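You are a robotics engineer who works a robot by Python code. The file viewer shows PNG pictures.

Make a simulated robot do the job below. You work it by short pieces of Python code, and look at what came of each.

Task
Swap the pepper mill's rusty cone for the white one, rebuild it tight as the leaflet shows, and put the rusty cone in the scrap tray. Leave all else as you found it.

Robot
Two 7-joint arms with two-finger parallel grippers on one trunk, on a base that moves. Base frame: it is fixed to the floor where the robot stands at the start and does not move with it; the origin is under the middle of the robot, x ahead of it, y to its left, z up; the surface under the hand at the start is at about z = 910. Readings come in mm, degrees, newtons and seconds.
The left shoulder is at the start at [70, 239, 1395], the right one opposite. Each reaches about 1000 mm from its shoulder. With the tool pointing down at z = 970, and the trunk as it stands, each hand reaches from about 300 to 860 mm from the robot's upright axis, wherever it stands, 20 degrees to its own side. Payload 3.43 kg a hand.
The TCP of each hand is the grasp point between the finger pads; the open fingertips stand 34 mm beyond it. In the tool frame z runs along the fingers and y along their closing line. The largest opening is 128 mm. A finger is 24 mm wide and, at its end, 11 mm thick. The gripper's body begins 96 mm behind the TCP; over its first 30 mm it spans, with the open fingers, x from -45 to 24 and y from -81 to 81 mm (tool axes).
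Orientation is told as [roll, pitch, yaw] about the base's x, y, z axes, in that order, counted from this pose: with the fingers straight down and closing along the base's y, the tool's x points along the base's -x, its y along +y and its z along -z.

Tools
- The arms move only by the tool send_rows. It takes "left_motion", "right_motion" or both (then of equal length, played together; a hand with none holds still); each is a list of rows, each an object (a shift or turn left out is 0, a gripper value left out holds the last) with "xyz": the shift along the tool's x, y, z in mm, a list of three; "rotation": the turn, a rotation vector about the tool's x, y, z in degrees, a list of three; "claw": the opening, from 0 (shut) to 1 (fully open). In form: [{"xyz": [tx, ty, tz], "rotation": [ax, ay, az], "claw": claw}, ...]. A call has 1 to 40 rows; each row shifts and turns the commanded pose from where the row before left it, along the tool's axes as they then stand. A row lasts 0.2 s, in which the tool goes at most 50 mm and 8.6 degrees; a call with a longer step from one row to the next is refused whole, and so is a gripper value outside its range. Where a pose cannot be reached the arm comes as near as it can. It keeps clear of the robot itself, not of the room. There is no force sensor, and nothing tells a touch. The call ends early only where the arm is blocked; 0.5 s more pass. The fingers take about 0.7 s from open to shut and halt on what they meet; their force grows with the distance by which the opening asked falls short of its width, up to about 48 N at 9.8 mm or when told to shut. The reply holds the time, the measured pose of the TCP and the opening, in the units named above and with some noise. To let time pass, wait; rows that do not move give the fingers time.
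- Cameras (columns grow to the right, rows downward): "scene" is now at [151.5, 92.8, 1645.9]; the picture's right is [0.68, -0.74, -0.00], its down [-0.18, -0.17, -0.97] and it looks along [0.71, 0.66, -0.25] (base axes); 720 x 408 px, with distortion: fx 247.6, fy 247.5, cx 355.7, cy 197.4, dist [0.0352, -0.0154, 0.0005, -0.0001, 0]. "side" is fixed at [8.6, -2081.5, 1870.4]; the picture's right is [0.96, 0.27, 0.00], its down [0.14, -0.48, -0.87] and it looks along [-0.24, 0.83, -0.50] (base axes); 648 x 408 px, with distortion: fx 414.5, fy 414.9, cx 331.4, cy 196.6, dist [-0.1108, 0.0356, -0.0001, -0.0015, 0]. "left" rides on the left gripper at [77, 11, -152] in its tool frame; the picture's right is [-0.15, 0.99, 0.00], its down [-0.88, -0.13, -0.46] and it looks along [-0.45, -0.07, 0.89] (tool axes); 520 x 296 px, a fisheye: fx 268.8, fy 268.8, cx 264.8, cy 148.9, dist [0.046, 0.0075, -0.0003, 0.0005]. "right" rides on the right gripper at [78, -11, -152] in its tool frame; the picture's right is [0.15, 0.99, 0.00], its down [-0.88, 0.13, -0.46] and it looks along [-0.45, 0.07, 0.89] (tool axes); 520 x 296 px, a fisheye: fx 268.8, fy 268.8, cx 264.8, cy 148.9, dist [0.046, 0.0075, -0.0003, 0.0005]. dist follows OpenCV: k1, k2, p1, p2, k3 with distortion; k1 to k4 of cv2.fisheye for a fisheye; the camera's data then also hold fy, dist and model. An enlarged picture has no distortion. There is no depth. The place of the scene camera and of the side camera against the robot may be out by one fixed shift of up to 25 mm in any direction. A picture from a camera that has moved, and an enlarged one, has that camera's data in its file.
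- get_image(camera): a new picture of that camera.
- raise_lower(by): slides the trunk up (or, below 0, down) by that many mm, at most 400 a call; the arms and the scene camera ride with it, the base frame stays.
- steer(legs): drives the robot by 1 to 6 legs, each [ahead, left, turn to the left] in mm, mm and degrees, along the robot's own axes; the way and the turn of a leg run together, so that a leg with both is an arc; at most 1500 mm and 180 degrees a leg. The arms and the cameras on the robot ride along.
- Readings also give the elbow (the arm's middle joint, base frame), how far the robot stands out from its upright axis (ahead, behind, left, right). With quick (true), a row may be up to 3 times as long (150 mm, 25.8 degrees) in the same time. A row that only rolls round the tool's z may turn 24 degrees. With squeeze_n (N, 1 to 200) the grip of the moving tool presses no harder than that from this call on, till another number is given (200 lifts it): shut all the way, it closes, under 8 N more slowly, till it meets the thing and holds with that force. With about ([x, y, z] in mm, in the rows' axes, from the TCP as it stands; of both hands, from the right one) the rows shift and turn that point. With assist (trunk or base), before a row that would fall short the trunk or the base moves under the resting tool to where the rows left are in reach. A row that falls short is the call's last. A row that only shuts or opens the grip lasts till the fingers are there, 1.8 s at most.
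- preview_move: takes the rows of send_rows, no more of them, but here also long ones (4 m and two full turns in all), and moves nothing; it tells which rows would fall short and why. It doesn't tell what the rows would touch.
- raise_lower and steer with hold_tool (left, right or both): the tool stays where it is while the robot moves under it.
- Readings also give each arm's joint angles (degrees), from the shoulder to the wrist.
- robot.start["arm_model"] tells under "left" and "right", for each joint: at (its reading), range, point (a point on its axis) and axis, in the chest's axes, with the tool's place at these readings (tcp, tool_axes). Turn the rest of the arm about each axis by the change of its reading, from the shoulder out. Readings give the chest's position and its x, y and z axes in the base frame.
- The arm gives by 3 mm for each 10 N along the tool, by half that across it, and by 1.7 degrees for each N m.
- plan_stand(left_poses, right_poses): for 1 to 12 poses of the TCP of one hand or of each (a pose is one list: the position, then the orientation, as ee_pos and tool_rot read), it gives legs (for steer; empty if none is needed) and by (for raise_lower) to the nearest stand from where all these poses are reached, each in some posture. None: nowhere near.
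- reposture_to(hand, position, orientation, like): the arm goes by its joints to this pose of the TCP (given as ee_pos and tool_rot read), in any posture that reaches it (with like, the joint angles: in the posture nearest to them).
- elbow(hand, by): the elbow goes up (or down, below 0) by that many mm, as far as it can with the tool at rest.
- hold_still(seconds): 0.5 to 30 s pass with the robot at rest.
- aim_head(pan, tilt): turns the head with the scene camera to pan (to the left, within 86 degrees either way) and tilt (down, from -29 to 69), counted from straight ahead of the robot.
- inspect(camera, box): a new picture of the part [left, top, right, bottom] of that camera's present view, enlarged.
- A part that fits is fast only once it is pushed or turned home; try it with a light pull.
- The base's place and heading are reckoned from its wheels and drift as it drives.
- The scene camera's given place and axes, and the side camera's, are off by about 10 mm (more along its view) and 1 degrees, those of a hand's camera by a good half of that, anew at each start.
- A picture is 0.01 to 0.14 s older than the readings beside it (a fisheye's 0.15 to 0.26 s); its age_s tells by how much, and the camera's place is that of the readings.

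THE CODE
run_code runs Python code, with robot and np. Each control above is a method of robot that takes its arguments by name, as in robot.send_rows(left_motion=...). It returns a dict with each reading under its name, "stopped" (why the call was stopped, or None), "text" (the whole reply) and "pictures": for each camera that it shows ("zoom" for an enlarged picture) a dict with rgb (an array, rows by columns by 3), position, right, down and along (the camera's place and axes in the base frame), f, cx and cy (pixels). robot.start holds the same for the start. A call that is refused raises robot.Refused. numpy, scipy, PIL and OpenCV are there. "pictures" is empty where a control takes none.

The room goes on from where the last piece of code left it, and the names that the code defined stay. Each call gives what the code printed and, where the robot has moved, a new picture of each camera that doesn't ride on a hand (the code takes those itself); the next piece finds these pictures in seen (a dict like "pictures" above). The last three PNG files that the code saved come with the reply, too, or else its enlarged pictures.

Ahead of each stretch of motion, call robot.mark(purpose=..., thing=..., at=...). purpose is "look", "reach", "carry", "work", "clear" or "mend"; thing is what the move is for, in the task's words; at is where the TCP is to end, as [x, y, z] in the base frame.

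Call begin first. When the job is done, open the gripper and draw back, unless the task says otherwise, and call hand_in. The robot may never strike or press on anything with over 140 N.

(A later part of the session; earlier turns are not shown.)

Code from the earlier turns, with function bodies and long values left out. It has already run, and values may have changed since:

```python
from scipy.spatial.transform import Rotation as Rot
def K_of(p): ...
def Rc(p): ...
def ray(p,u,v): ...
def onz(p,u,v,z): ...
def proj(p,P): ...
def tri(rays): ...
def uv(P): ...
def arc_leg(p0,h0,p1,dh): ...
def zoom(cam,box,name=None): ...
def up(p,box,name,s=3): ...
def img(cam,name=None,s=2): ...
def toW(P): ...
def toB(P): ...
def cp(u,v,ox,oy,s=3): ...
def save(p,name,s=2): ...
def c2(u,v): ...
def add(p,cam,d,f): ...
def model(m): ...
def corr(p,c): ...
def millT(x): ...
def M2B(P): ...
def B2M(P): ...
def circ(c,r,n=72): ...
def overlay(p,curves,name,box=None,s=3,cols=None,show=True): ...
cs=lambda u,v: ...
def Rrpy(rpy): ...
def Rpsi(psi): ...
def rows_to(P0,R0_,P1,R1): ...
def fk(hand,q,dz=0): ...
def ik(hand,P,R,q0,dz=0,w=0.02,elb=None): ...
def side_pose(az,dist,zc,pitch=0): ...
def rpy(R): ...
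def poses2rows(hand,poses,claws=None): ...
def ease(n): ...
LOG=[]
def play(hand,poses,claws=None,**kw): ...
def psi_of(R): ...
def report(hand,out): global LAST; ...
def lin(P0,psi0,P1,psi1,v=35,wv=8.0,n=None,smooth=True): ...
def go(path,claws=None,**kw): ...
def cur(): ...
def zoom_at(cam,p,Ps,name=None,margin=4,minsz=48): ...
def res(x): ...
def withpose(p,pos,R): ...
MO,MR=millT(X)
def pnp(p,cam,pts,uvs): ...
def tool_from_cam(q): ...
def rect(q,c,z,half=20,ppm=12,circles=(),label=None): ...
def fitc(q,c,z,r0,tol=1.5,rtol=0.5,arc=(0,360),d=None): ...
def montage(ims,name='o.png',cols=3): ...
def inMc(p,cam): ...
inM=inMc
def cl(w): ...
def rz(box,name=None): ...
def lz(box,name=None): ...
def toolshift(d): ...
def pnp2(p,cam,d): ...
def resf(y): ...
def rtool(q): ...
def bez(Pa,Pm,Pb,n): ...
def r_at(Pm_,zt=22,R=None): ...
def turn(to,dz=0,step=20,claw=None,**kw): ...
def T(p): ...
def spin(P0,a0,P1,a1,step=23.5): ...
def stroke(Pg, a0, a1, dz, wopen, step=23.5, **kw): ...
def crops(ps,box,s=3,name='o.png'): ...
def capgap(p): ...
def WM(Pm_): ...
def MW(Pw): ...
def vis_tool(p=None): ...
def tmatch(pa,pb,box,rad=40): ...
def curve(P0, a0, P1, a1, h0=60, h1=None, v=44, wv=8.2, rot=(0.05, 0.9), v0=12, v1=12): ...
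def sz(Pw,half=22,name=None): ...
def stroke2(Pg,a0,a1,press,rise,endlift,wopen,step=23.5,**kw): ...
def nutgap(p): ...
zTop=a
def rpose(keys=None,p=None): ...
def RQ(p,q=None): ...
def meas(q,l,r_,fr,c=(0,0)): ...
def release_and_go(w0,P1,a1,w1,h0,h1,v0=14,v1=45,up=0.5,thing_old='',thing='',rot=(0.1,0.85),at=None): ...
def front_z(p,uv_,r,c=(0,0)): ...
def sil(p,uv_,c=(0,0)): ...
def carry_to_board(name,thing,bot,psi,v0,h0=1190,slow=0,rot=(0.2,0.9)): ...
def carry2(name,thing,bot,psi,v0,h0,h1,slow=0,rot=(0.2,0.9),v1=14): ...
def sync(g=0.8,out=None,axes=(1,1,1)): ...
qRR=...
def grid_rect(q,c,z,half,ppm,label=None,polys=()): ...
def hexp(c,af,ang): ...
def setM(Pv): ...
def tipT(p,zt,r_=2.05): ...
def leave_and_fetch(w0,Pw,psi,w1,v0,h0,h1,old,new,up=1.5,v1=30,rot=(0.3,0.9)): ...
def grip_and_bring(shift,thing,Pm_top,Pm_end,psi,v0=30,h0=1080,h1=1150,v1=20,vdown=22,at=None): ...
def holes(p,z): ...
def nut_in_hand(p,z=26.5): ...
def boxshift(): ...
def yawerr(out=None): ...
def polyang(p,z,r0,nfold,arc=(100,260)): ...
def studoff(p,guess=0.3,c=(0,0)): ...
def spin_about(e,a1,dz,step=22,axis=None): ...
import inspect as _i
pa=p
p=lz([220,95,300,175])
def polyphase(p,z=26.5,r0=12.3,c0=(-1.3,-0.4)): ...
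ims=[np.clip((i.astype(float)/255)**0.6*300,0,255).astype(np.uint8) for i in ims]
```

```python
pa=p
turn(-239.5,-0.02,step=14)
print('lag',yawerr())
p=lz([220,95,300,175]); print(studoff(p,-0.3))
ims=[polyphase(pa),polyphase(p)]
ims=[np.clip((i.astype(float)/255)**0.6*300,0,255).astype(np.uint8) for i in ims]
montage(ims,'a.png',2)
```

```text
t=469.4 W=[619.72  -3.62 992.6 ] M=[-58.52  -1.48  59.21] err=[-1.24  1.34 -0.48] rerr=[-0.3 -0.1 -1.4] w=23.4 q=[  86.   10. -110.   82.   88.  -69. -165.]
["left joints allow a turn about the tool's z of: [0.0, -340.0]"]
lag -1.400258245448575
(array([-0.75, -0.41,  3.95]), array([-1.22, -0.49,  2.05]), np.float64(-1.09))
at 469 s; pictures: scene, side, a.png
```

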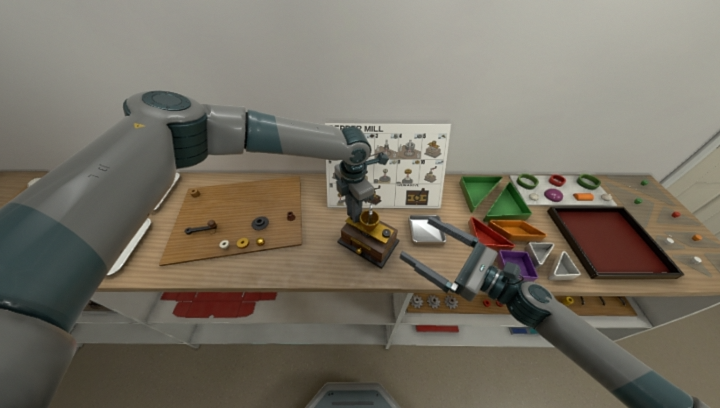

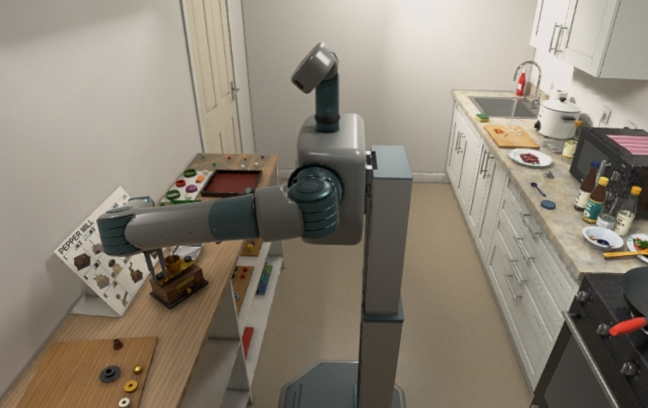

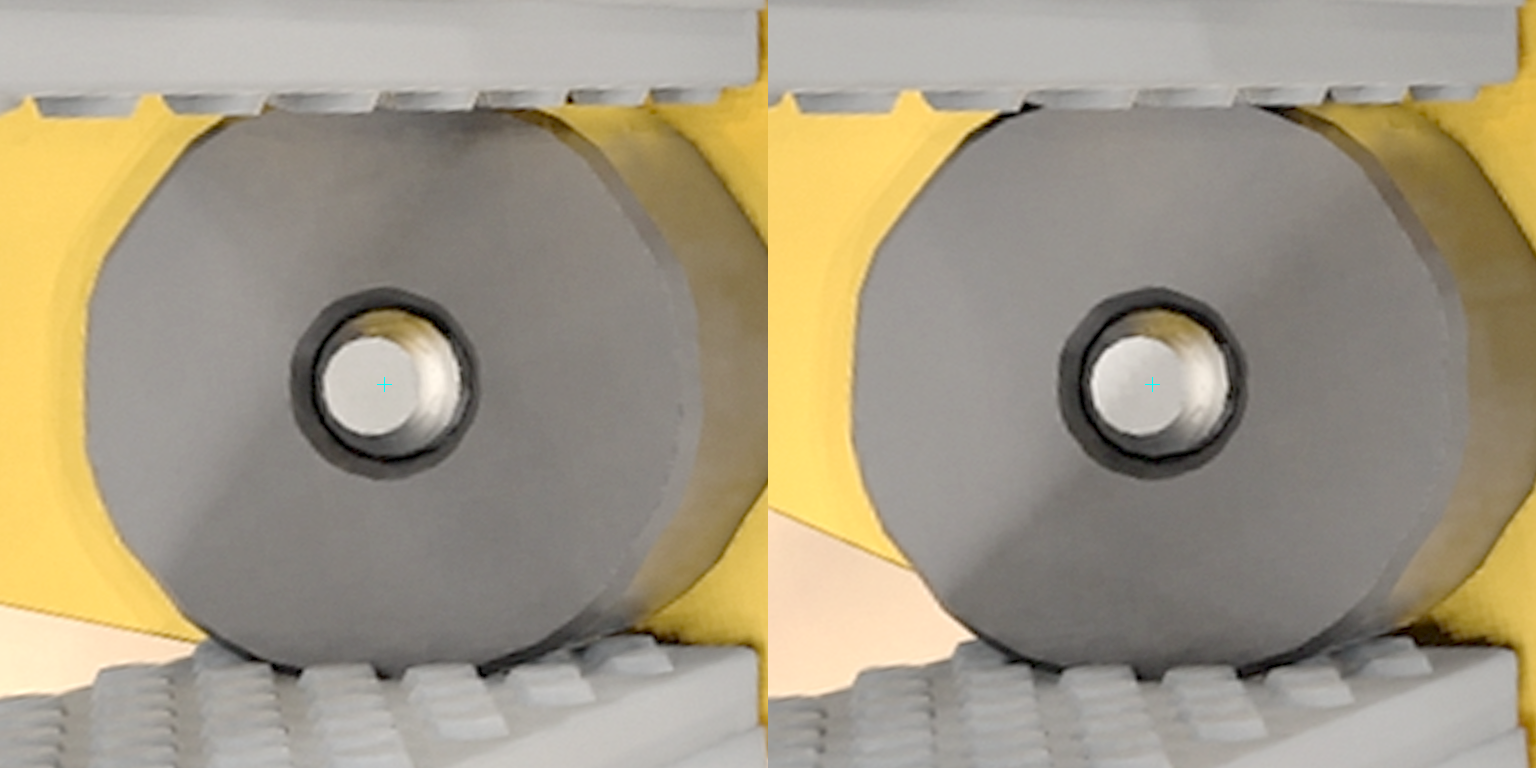

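```python
r=leave_and_fetch(29.5,[659,320,913.0],50,41,100,1150,1100,"left thumb nut","lid",up=0.0,v1=30)
p=lz([200,65,325,195],'a.png'); q=T(p)
print(fitc(q,(0,0),26.5,8.5,tol=4,rtol=0.6), fitc(q,(0,0),26.5,14.2,tol=4,rtol=0.8))
```

```text
t=470.2 W=[620.41  -4.2  993.3 ] M=[-58.42  -0.59  59.91] err=[-0.56  0.76  0.22] rerr=[-0.2 -0.2 -0.1] w=29.2 q=[  86.   10. -110.   82.   88.  -69. -166.]
["left joints allow a turn about the tool's z of: [0.0, -340.0]"]
t=488.9 W=[658.27 321.12 912.5 ] M=[-349.42 -150.88  -20.89] err=[-0.73  1.12 -0.5 ] rerr=[-0.1 -0.1 -0.1] w=40.4 q=[  85.   37. -122.   78.   93.  -55.   91.]
["left joints allow a turn about the tool's z of: [260.0, -80.0]"]
[ 0.5  -1.49  8.96] [ 0.54 -1.47 14.33]
at 489 s; pictures: scene, side, a.png
```

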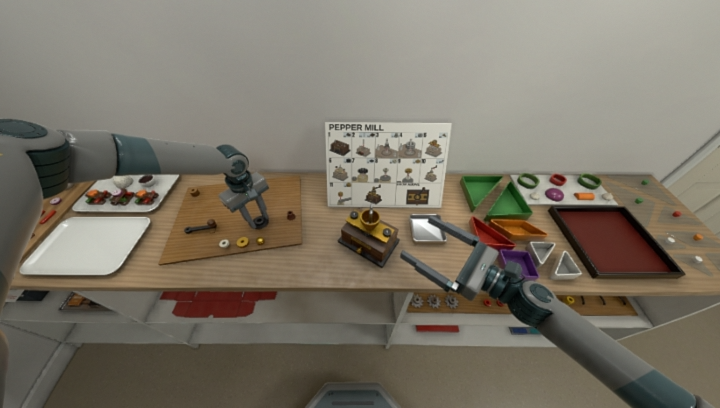

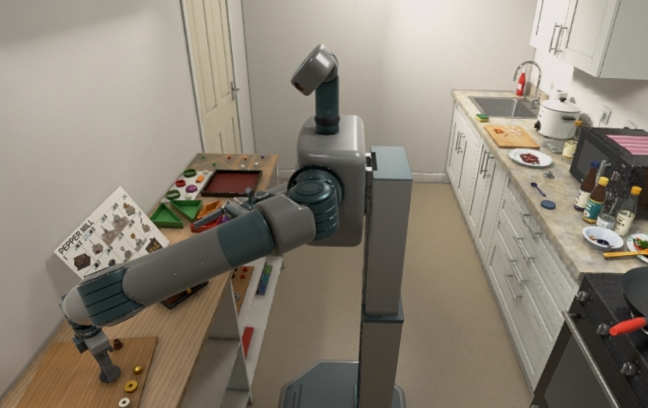

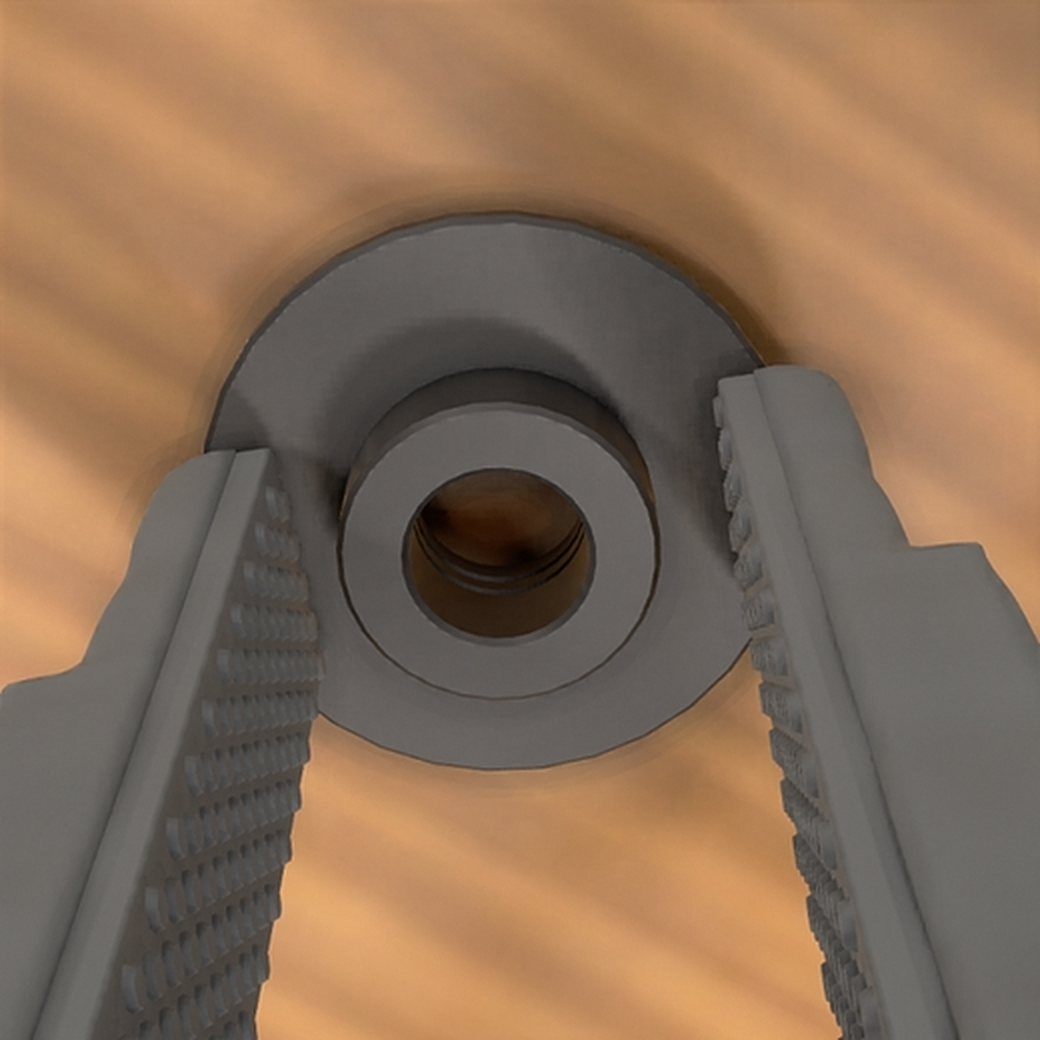

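```python
sync(0.6)
r=grip_and_bring([0.5,-1.1,0.6],"lid",[0,0,174],[0,0,113],50,v0=30,h0=1100,h1=1170,at=[0,0,103])
p=lz([200,65,325,195],'a.png'); q=T(p)
print(fitc(q,(0,0),26,8.8,tol=3,rtol=0.6), fitc(q,(0,0),26,14.2,tol=3,rtol=0.8))
pr=rz([225,25,345,145],'b.png')
pl=img('left'); print(vis_tool(pl)[0])
```

```text
t=489.5 W=[658.78 319.86 912.2 ] M=[-348.66 -149.75  -21.19] err=[-0.3   0.28  0.1 ] rerr=[-0.1 -0.1 -0.1] w=28.8 q=[  85.   37. -122.   78.   93.  -55.   91.]
["left joints allow a turn about the tool's z of: [260.0, -80.0]"]
[(-293, -125, 112), (-262, -112, 134), (-227, -97, 154), (-191, -82, 170), (-154, -66, 184), (-118, -50, 194), (-83, -36, 201), (-52, -22, 205), (-24, -10, 206), (-3, -1, 200), (0, 0, 184), (0, 0, 174), (0, 0, 162), (0, 0, 144), (0, 0, 125), (0, 0, 113)]
t=494.3 W=[ 588.45  -53.37 1047.3 ] M=[  0.21   0.36 113.91] err=[ 0.18 -0.38  0.91] rerr=[-0.1 -0.1 -0.1] w=28.8 q=[  96.    4. -116.   87.   98.  -65.  130.]
["left joints allow a turn about the tool's z of: [300.0, -40.0]"]
[ 0.42 -0.33  8.97] [ 0.4  -0.31 14.37]
[  0.07   0.9  112.91]
at 494 s; pictures: scene, side, a.png, b.png
```

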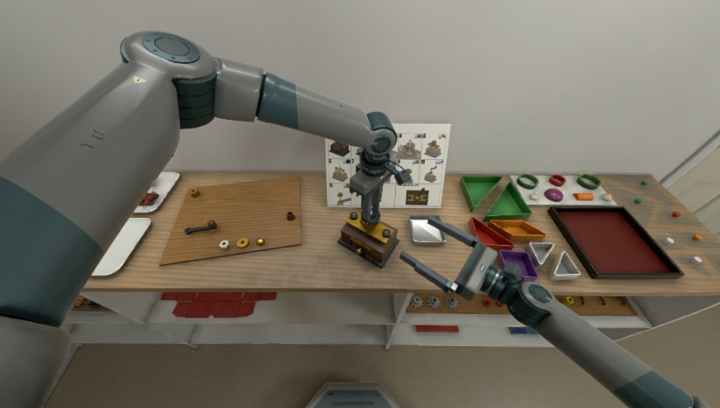

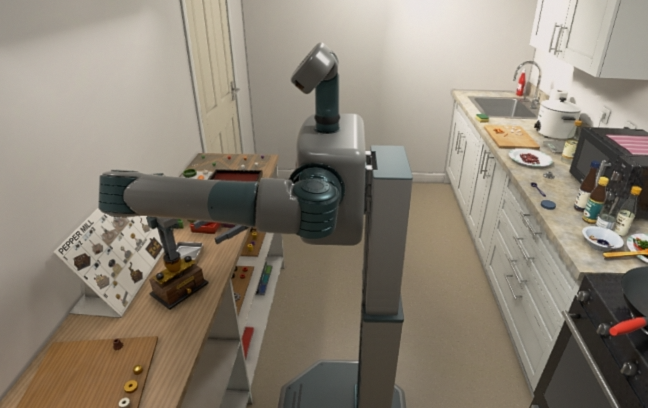

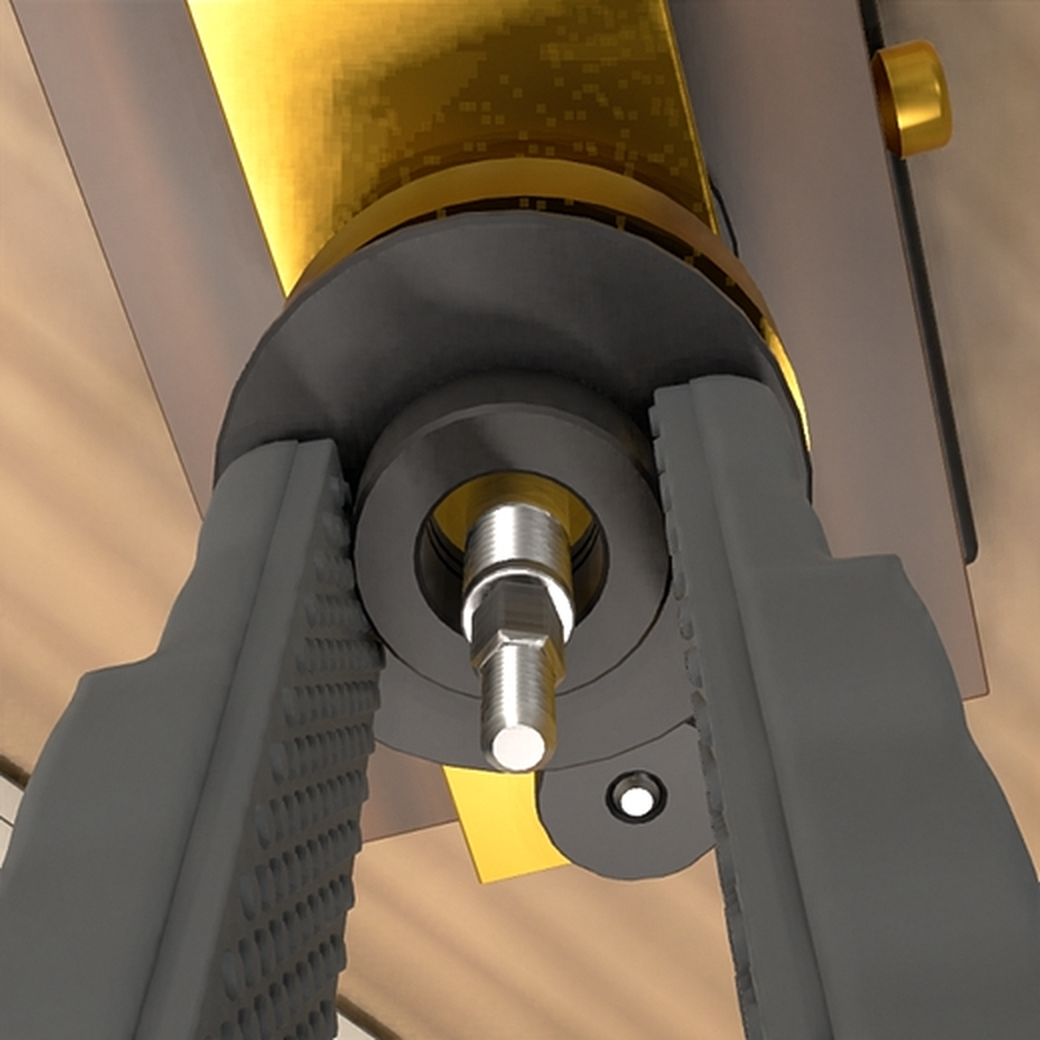

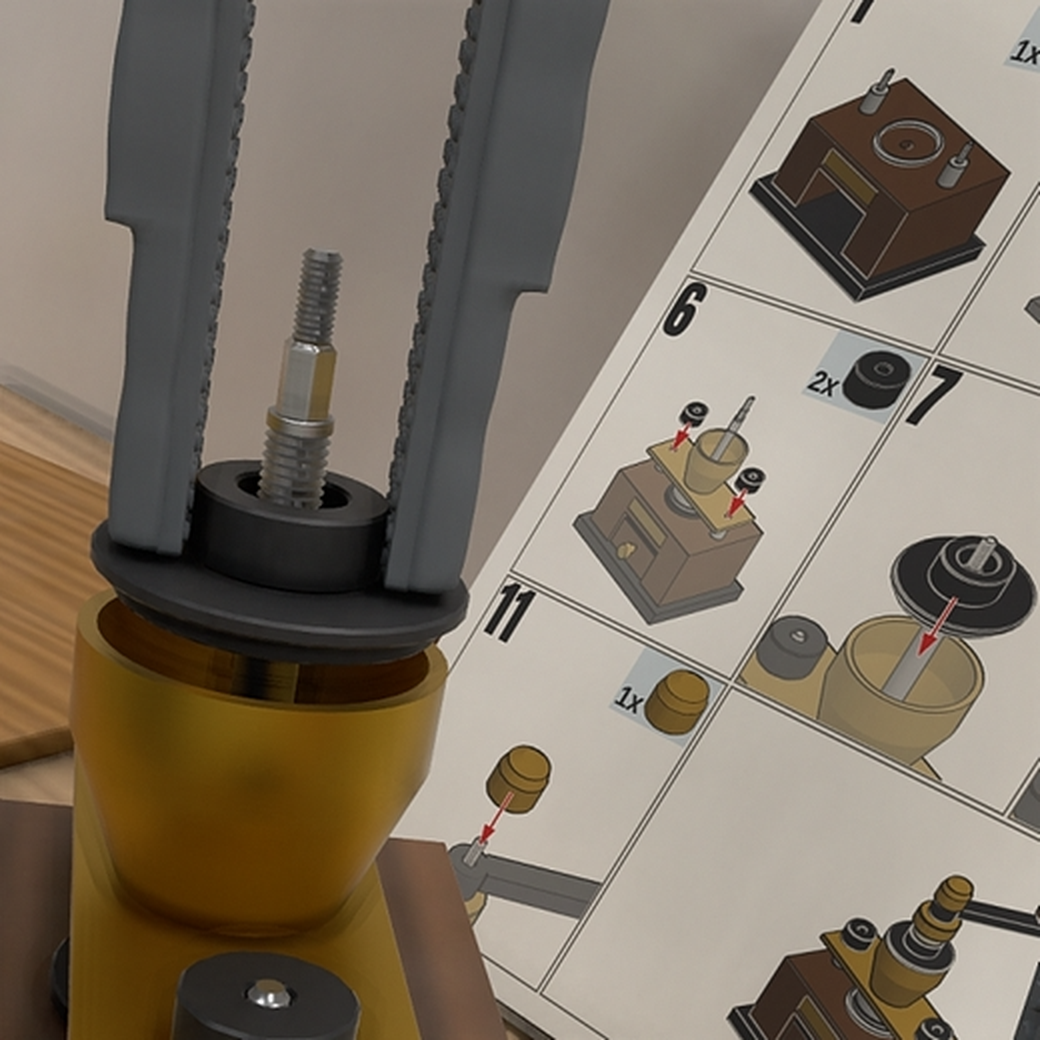

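```python
print('rim outer',fitc(q,(0,0),49.2,28.8,tol=3,rtol=0,arc=(-50,60)),'inner',fitc(q,(0,0),49.2,25.7,tol=3,rtol=0,arc=(-35,45)))
print('disc',fitc(q,(0.4,-0.3),37.5,28.6,tol=2,rtol=0.8,arc=(-60,60)),fitc(q,(0.4,-0.3),36.3,28.4,tol=2,rtol=0.8,arc=(140,220)))
print('tip',fitc(q,(0,0),-8.4,2.05,tol=3,rtol=0))
print(Rpsi(50).T@MR)
try:
    qq=inM(pr,'right')
except Exception as e: print(e)
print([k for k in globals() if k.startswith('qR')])
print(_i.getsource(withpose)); print(qRR['position'],pr['position'],pr['right'],pr['along'],qRR['along'],pr['f'],qRR['f'])
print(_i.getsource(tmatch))
```

```text
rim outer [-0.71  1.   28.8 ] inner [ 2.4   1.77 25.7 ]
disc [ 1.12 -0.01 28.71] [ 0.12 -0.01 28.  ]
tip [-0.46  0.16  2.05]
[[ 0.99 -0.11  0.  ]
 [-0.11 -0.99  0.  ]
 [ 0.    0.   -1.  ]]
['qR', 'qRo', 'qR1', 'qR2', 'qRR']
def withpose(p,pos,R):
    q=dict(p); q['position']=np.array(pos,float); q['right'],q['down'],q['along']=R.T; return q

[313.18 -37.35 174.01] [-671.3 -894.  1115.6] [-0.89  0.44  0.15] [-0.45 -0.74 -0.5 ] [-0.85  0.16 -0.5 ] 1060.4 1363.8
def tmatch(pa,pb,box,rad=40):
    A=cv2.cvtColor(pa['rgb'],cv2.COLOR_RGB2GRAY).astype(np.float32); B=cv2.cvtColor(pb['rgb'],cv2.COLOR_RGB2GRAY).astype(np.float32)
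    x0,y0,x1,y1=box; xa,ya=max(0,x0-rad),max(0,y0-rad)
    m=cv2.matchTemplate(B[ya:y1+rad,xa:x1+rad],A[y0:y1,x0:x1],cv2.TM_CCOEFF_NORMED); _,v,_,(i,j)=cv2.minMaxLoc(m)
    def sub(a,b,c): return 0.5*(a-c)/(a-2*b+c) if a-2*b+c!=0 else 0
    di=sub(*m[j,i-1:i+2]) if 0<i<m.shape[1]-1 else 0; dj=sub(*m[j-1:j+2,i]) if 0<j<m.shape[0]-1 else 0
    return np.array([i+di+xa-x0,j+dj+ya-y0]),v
at 494 s; pictures: none, as the robot has not moved
```

```python
qq=inM(pr,'right'); print(qq['position'])
print('lid',meas(qq,(91,541),(468.5,603),[(270,650)]))
print('hop',meas(qq,(76,620),(447,678),[(255,712)]))
print('boss',meas(qq,(196,481),(390,511),[(285,535)]))
print('tip',meas(qq,(302,262),(341,266),[(321,252)]))
montage([rect(q,(0,0),49.2,36,14,[(0.4,-0.3,28.8),(0.4,-0.3,25.7)]),rect(q,(0,0),37.5,36,14,[(0.4,-0.3,28.6)])],'a.png',2)
```

```text
[313.55 -35.64 172.6 ]
lid (array([28.85,  0.27]), [71.1])
hop (array([28.86, -0.87]), [61.7])
boss (array([14.58,  0.52]), [83.4])
tip (array([ 2.76, -0.1 ]), [120.2])
at 494 s; pictures: none, as the robot has not moved
```

```python
P,a=cur(); Pm=B2M(P); P1=M2B(Pm+[-0.8,-1.15,-3]); P2=M2B([Pm[0]-0.8,Pm[1]-1.15,100.3])
robot.mark(purpose="carry",thing="lid",at=list(map(float,P2)))
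go([(P1,a)]+lin(P1,a,P2,a,n=3))
p=lz([200,65,325,195],'a.png'); q=T(p)
print(fitc(q,(0,0),26,8.8,tol=3,rtol=0.6), fitc(q,(0,0),26,14.2,tol=3,rtol=0.8))
pr=rz([225,25,345,145]); crops([zTop,pr],(0,100,300,500),2,'b.png')
print(vis_tool()[0])
```

```text
t=495.5 W=[ 587.4  -52.6 1036.8] M=[  0.16  -0.94 103.41] err=[-0.36 -0.91  3.11] rerr=[ 0.1 -0.1 -0.1] w=28.7 q=[  95.    4. -117.   87.   97.  -64.  130.]
["left joints allow a turn about the tool's z of: [300.0, -40.0]"]
[ 0.33 -0.33  8.99] [ 0.36 -0.31 14.37]
[ -0.89   0.08 103.68]
at 495 s; pictures: scene, side, a.png, b.png
```

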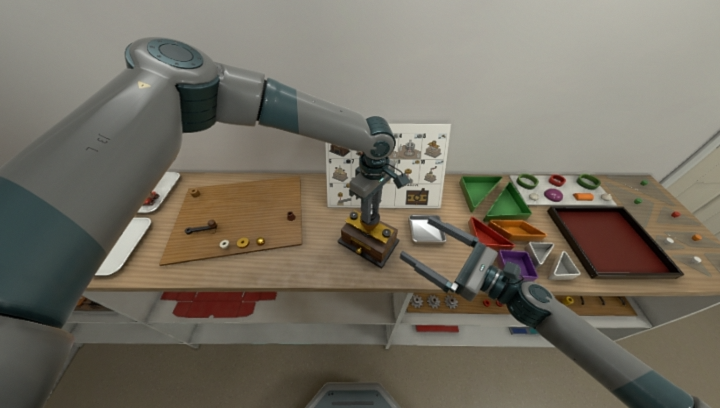

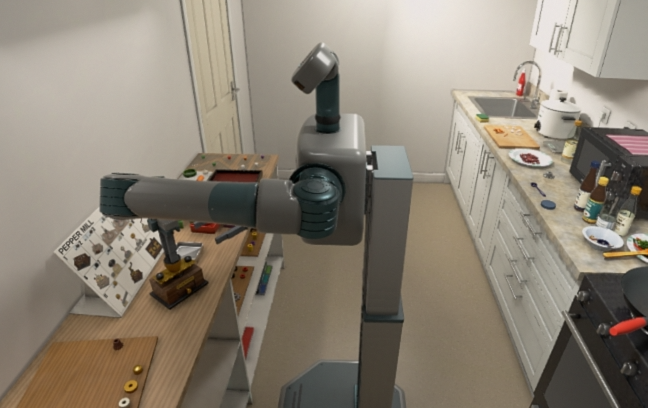

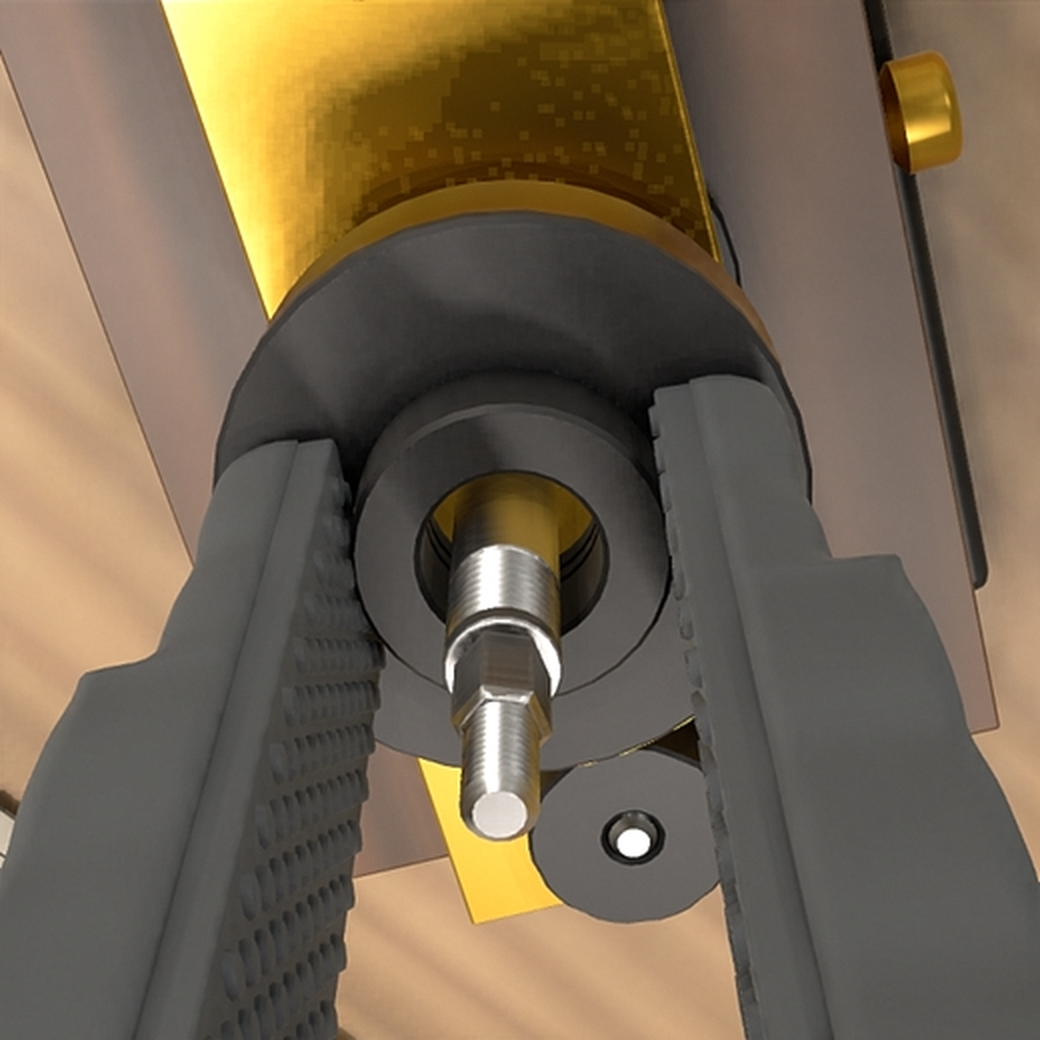

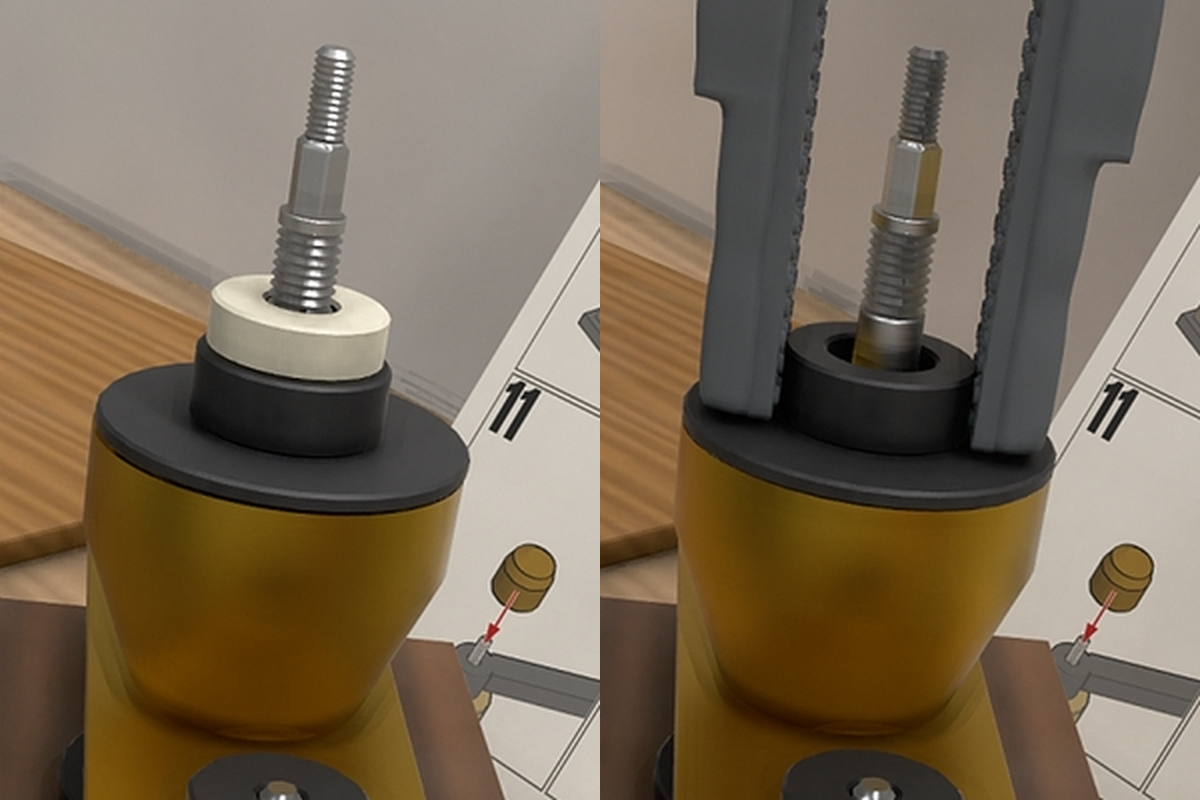

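```python
r=leave_and_fetch(38,[572.8,410.4,912.5],50,38,62,1150,1080,"lid","white bush",up=2.6,v1=30)
p=lz([205,75,315,185],'a.png'); q=T(p)
print(fitc(q,(0,0),28,13.0,tol=4,rtol=0.8), fitc(q,(0,0),28,6.0,tol=4,rtol=0.6))
pr=rz([225,25,345,145]); crops([zTop,pr],(0,100,300,500),2,'b.png')
```

```text
t=497.2 W=[ 586.98  -50.95 1036.8 ] M=[ -0.97  -2.21 103.41] err=[-0.78  0.73  0.51] rerr=[-0.  -0.1 -0.1] w=37.7 q=[  95.    4. -117.   87.   97.  -64.  130.]
["left joints allow a turn about the tool's z of: [300.0, -40.0]"]
t=502.6 W=[573.32 411.84 911.8 ] M=[-377.22 -272.02  -21.59] err=[ 0.52  1.44 -0.7 ] rerr=[ 0.   0.  -0.1] w=37.7 q=[  87.   53. -125.   93.   86.  -53.   92.]
["left joints allow a turn about the tool's z of: [260.0, -80.0]"]
[ 2.83 -1.36 13.42] [ 2.79 -1.41  5.37]
at 503 s; pictures: scene, side, a.png, b.png
```

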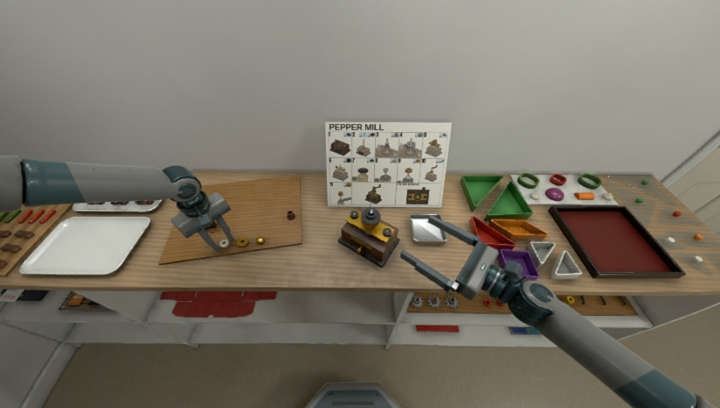

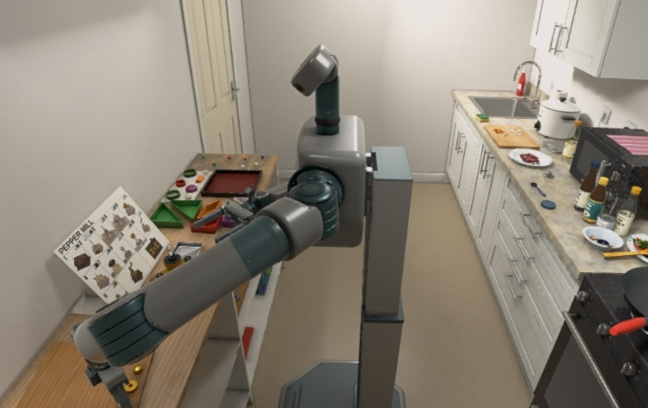

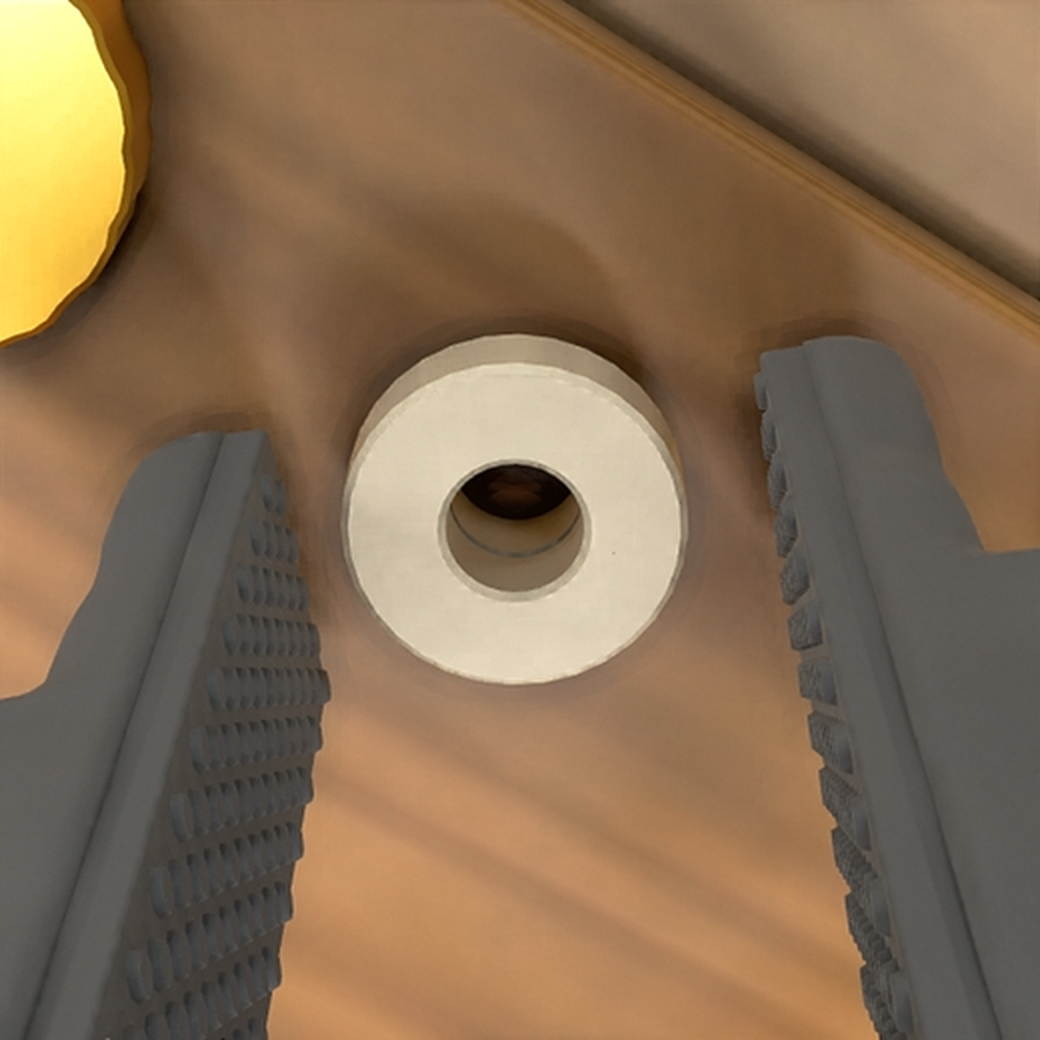

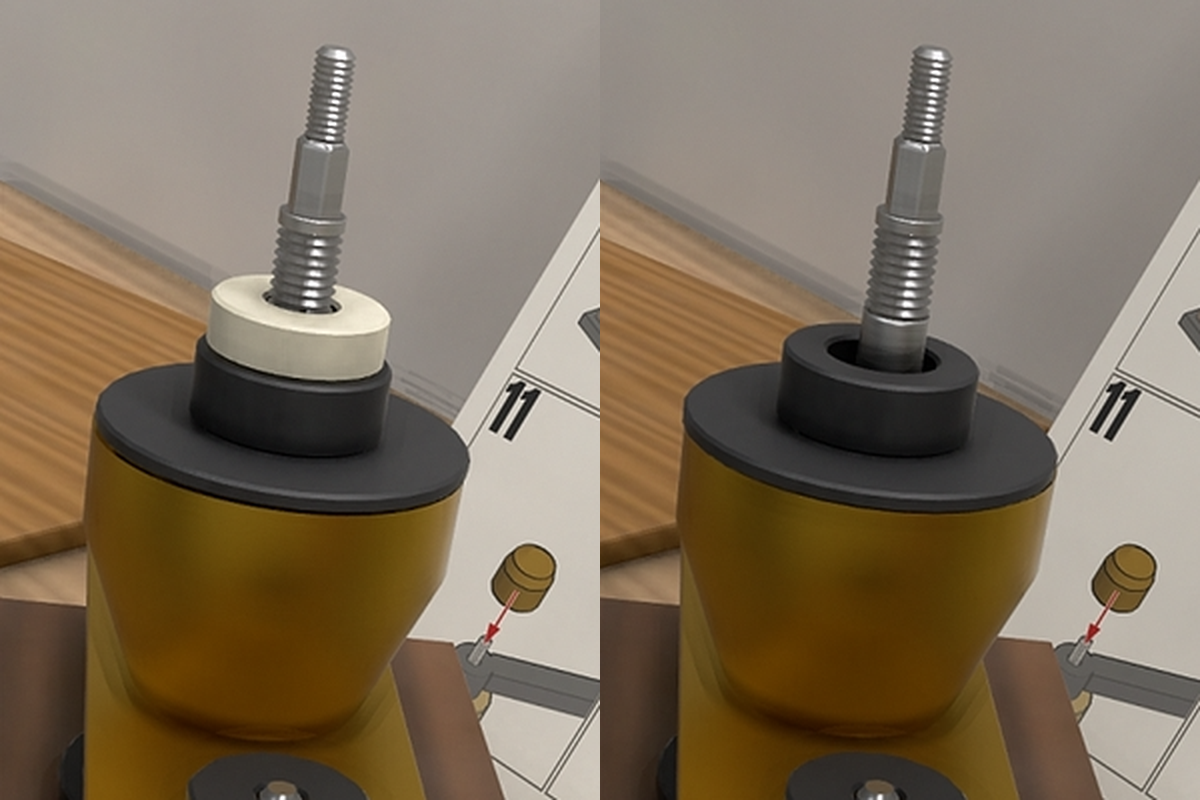

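```python
sync(0.6)
r=grip_and_bring([3.0,-1.05,-0.8],"white bush",[-0.5,-0.3,175],[-0.5,-0.3,148],50,v0=30,h0=1100,h1=1170,vdown=16,at=[0,0,113.5])
p=lz([205,75,315,185],'a.png'); q=T(p)
zt=B2M(LAST['left_ee_pos'])[2]
print('bush',fitc(q,(0,0),28,13.0,tol=3,rtol=0.8), fitc(q,(0,0),28,5.6,tol=2,rtol=0.6),'tip',fitc(q,(0,0),zt-121.8,2.05,tol=3,rtol=0))
pr=rz([225,5,345,125],'b.png')
print(vis_tool()[0])
```

```text
t=503.2 W=[572.47 408.34 912.5 ] M=[-373.84 -270.77  -20.89] err=[ 0.48  0.05 -0.38] rerr=[-0.1  0.1 -0.1] w=25.6 q=[  85.   53. -123.   93.   84.  -54.   93.]
["left joints allow a turn about the tool's z of: [260.0, -80.0]"]
[(-278, -202, 136), (-247, -180, 152), (-216, -157, 166), (-184, -133, 178), (-152, -110, 188), (-121, -87, 196), (-91, -66, 201), (-63, -46, 205), (-39, -28, 207), (-18, -13, 206), (-2, -1, 199), (-1, 0, 184), (-1, 0, 175), (-1, 0, 167), (-1, 0, 156), (-1, 0, 148)]
t=509.1 W=[ 588.2   -52.69 1081.2 ] M=[ -0.22  -0.22 147.81] err=[-0.09 -0.28 -0.19] rerr=[-0.1  0.  -0.1] w=25.6 q=[  96.    6. -110.   89.   97.  -71.  130.]
["left joints allow a turn about the tool's z of: [300.0, -40.0]"]
bush [-0.04 -0.23 12.9 ] [ 0.07 -0.24  5.96] tip [-0.63 -0.06  2.05]
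[ -0.82   1.78 147.84]
at 509 s; pictures: scene, side, a.png, b.png
```

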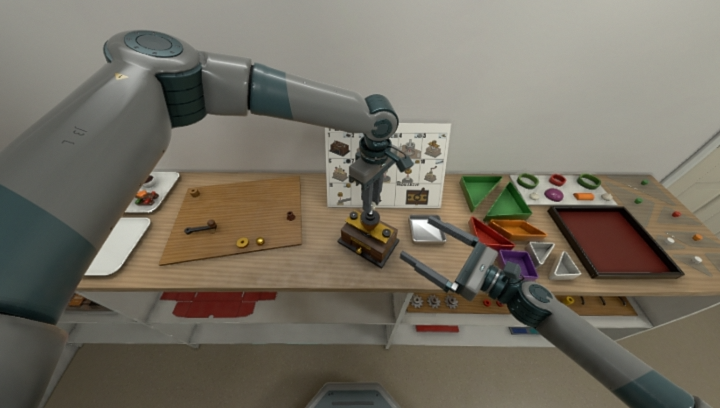

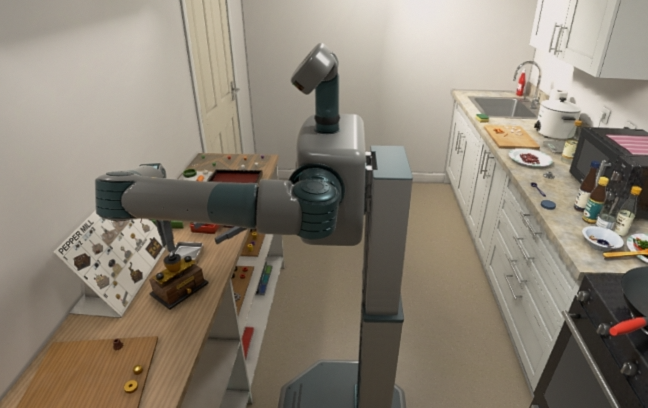

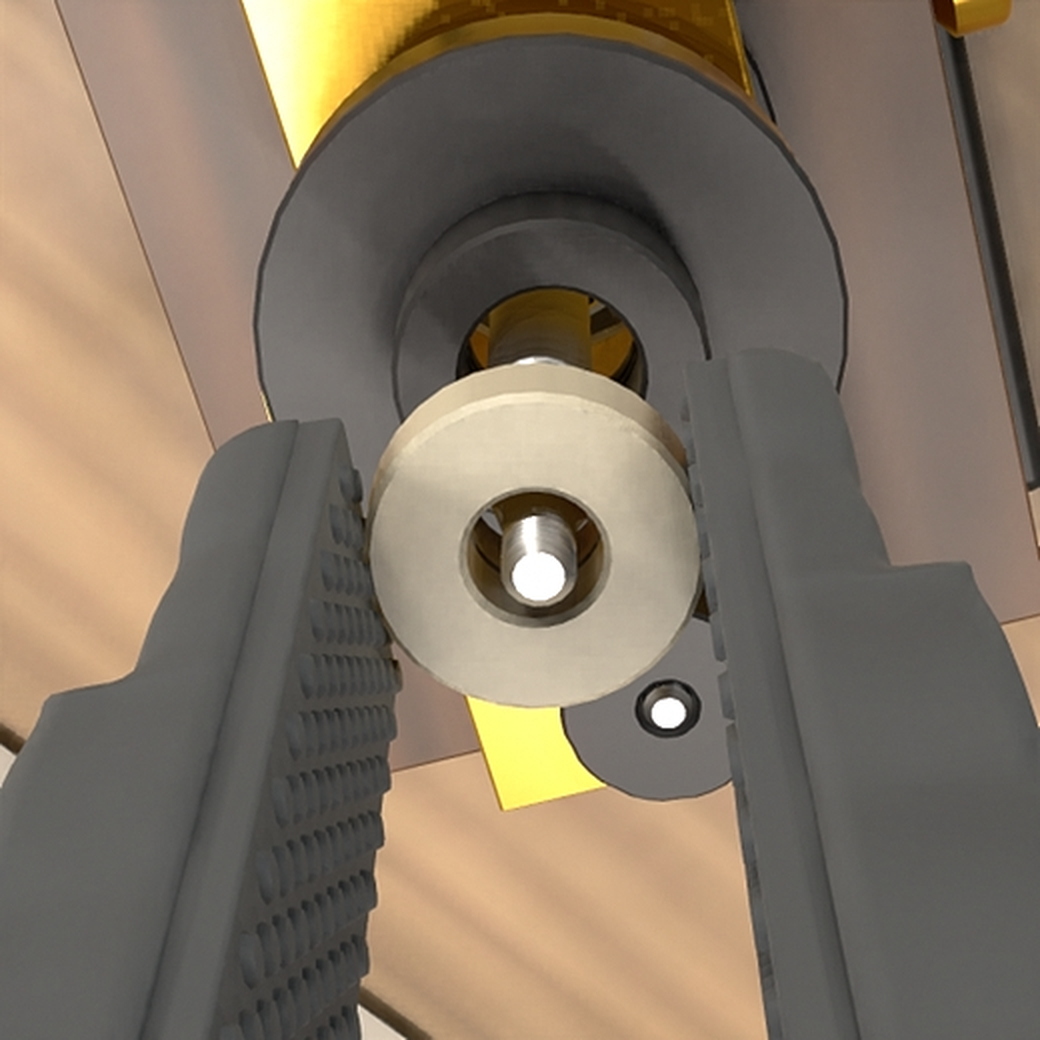

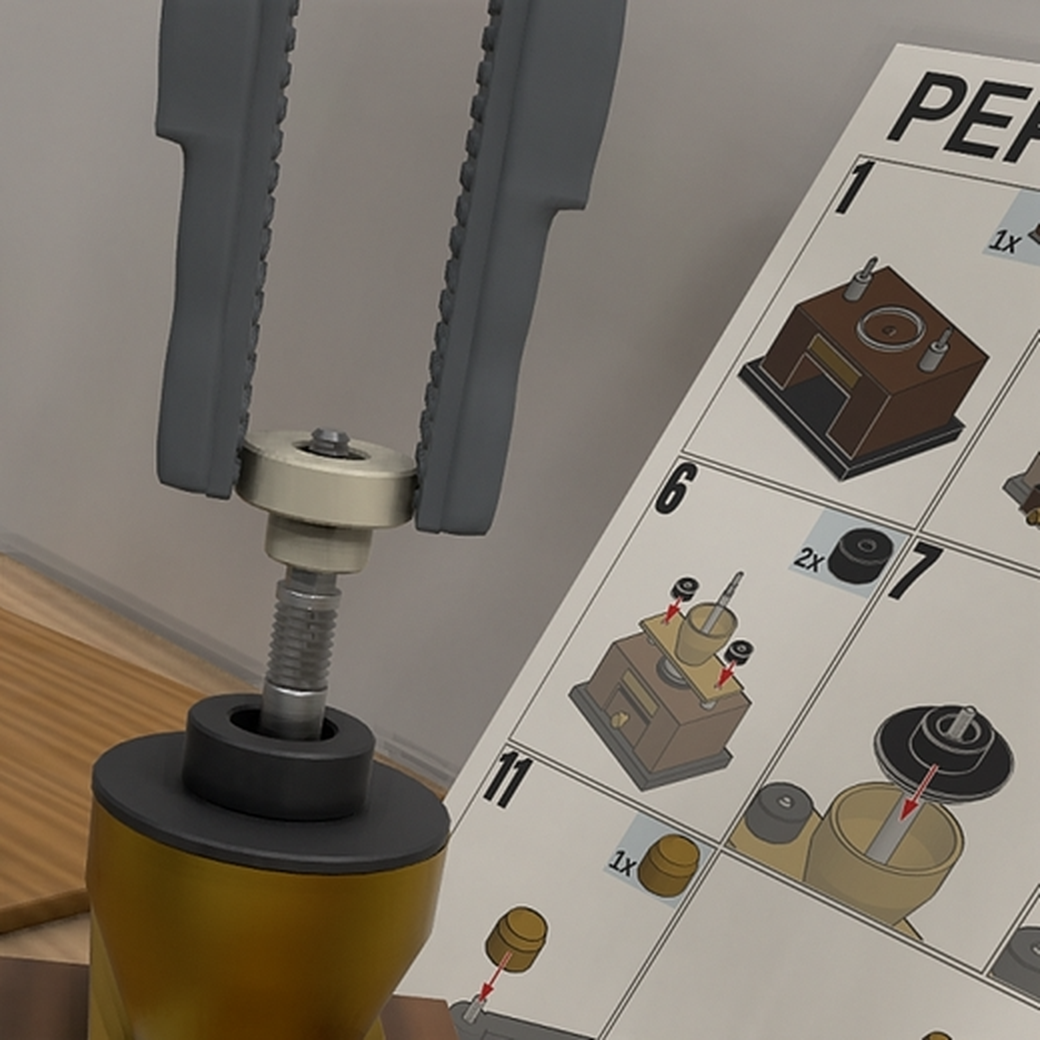

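```python
print(fitc(q,(0,1.5),zt-77.4,8.9,tol=3,rtol=0,arc=(-85,85)),fitc(q,(0,1.5),zt-77.4,14.3,tol=3,rtol=0,arc=(-85,85)),fitc(q,(0,1.5),zt-66.5,28.7,tol=3,rtol=0.3,arc=(-100,100)))
qq=inM(pr,'right')
print('lid',meas(qq,(92,775),(449.5,822),[(270,858)]))
print('boss',meas(qq,(187,714),(376,740),[(280,762)]))
print('shaft',meas(qq,(262,712),(325,720),[(296,693)]))
print('stem',meas(qq,(266,548),(369,558),[(316,573)]))
print('flange',meas(qq,(240,460),(417,478),[(325,480),(322,528)]))
montage([rect(q,(0,0),zt-77.4,20,24,[(0,0,8.9),(0,0,14.3)])],'a.png',2)
```

```text
[0.02 1.27 8.9 ] [ 0.8   1.21 14.3 ] [ 0.42  1.35 28.89]
lid (array([28.83, -1.05]), [64.6])
boss (array([15.02, -1.02]), [74.8])
shaft (array([4.99, 0.57]), [82.8])
stem (array([7.8 , 0.72]), [101.8])
flange (array([13.14,  0.6 ]), [116.0, 109.4])
at 509 s; pictures: a.png
```

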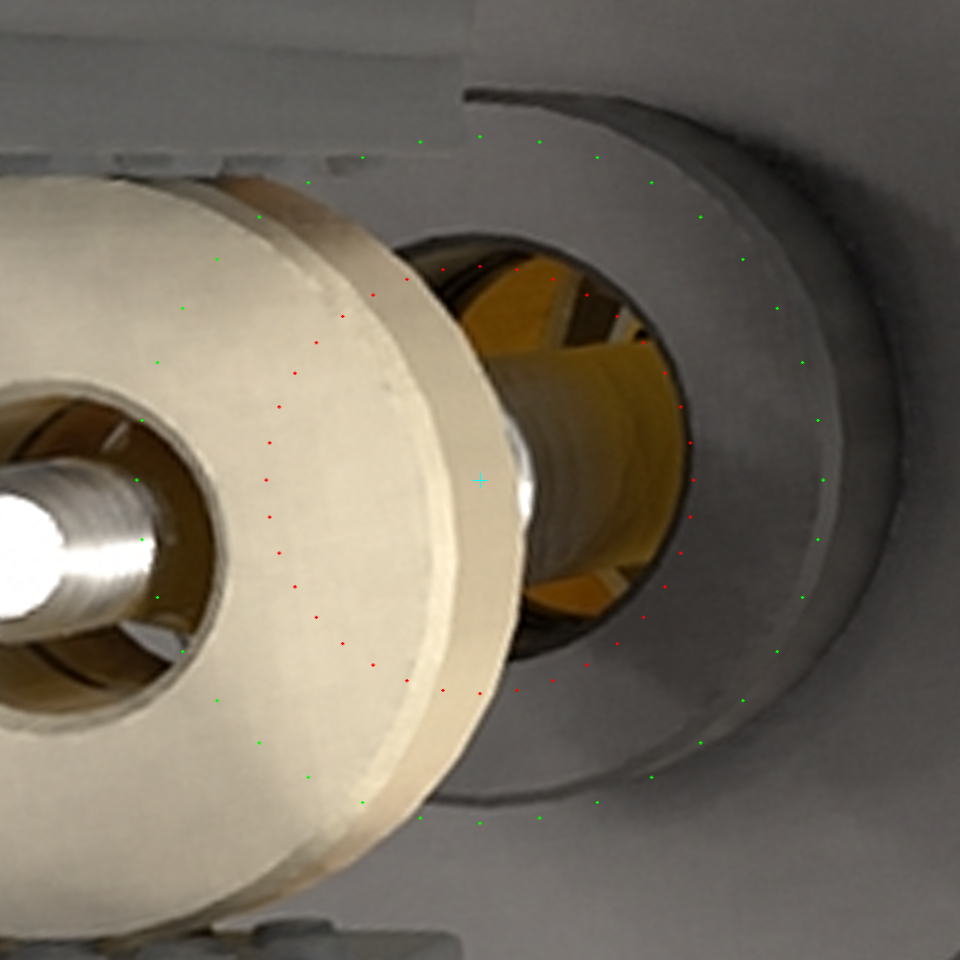

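```python
P,a=cur(); Z=np.array([0,0,1.]); zc=B2M(P)[2]
P1=toolshift([-0.25,0.1,zc-138]); P2=toolshift([-0.1,1.25,zc-125]); P3=toolshift([-0.1,1.25,zc-110.3])
robot.mark(purpose="carry",thing="white bush",at=list(map(float,P3)))
go(lin(P,a,P1,a,n=2,smooth=False)+lin(P1,a,P2,a,n=3,smooth=False)+lin(P2,a,P3,a,n=4,smooth=False))
p=lz([205,75,315,185],'a.png'); q=T(p)
print('bush',fitc(q,(0,0),28,13.0,tol=3,rtol=0.8), fitc(q,(0,0),28,5.6,tol=2,rtol=0.6))
pr=rz([225,25,345,145]); crops([zTop,pr],(0,100,300,500),2,'b.png')
print(vis_tool()[0])
```

```text
t=511.2 W=[ 587.21  -52.55 1054.9 ] M=[  0.23  -1.12 121.51] err=[-0.2  -1.02 11.21] rerr=[-0.2  0.  -0.1] w=25.7 q=[  95.    5. -112.   87.   96.  -69.  130.]
["left joints allow a turn about the tool's z of: [300.0, -40.0]"]
bush [ 2.95  0.26 13.04] [0.39 0.59 5.16]
[ -1.2   -0.91 121.06]
at 511 s; pictures: scene, side, a.png, b.png
```

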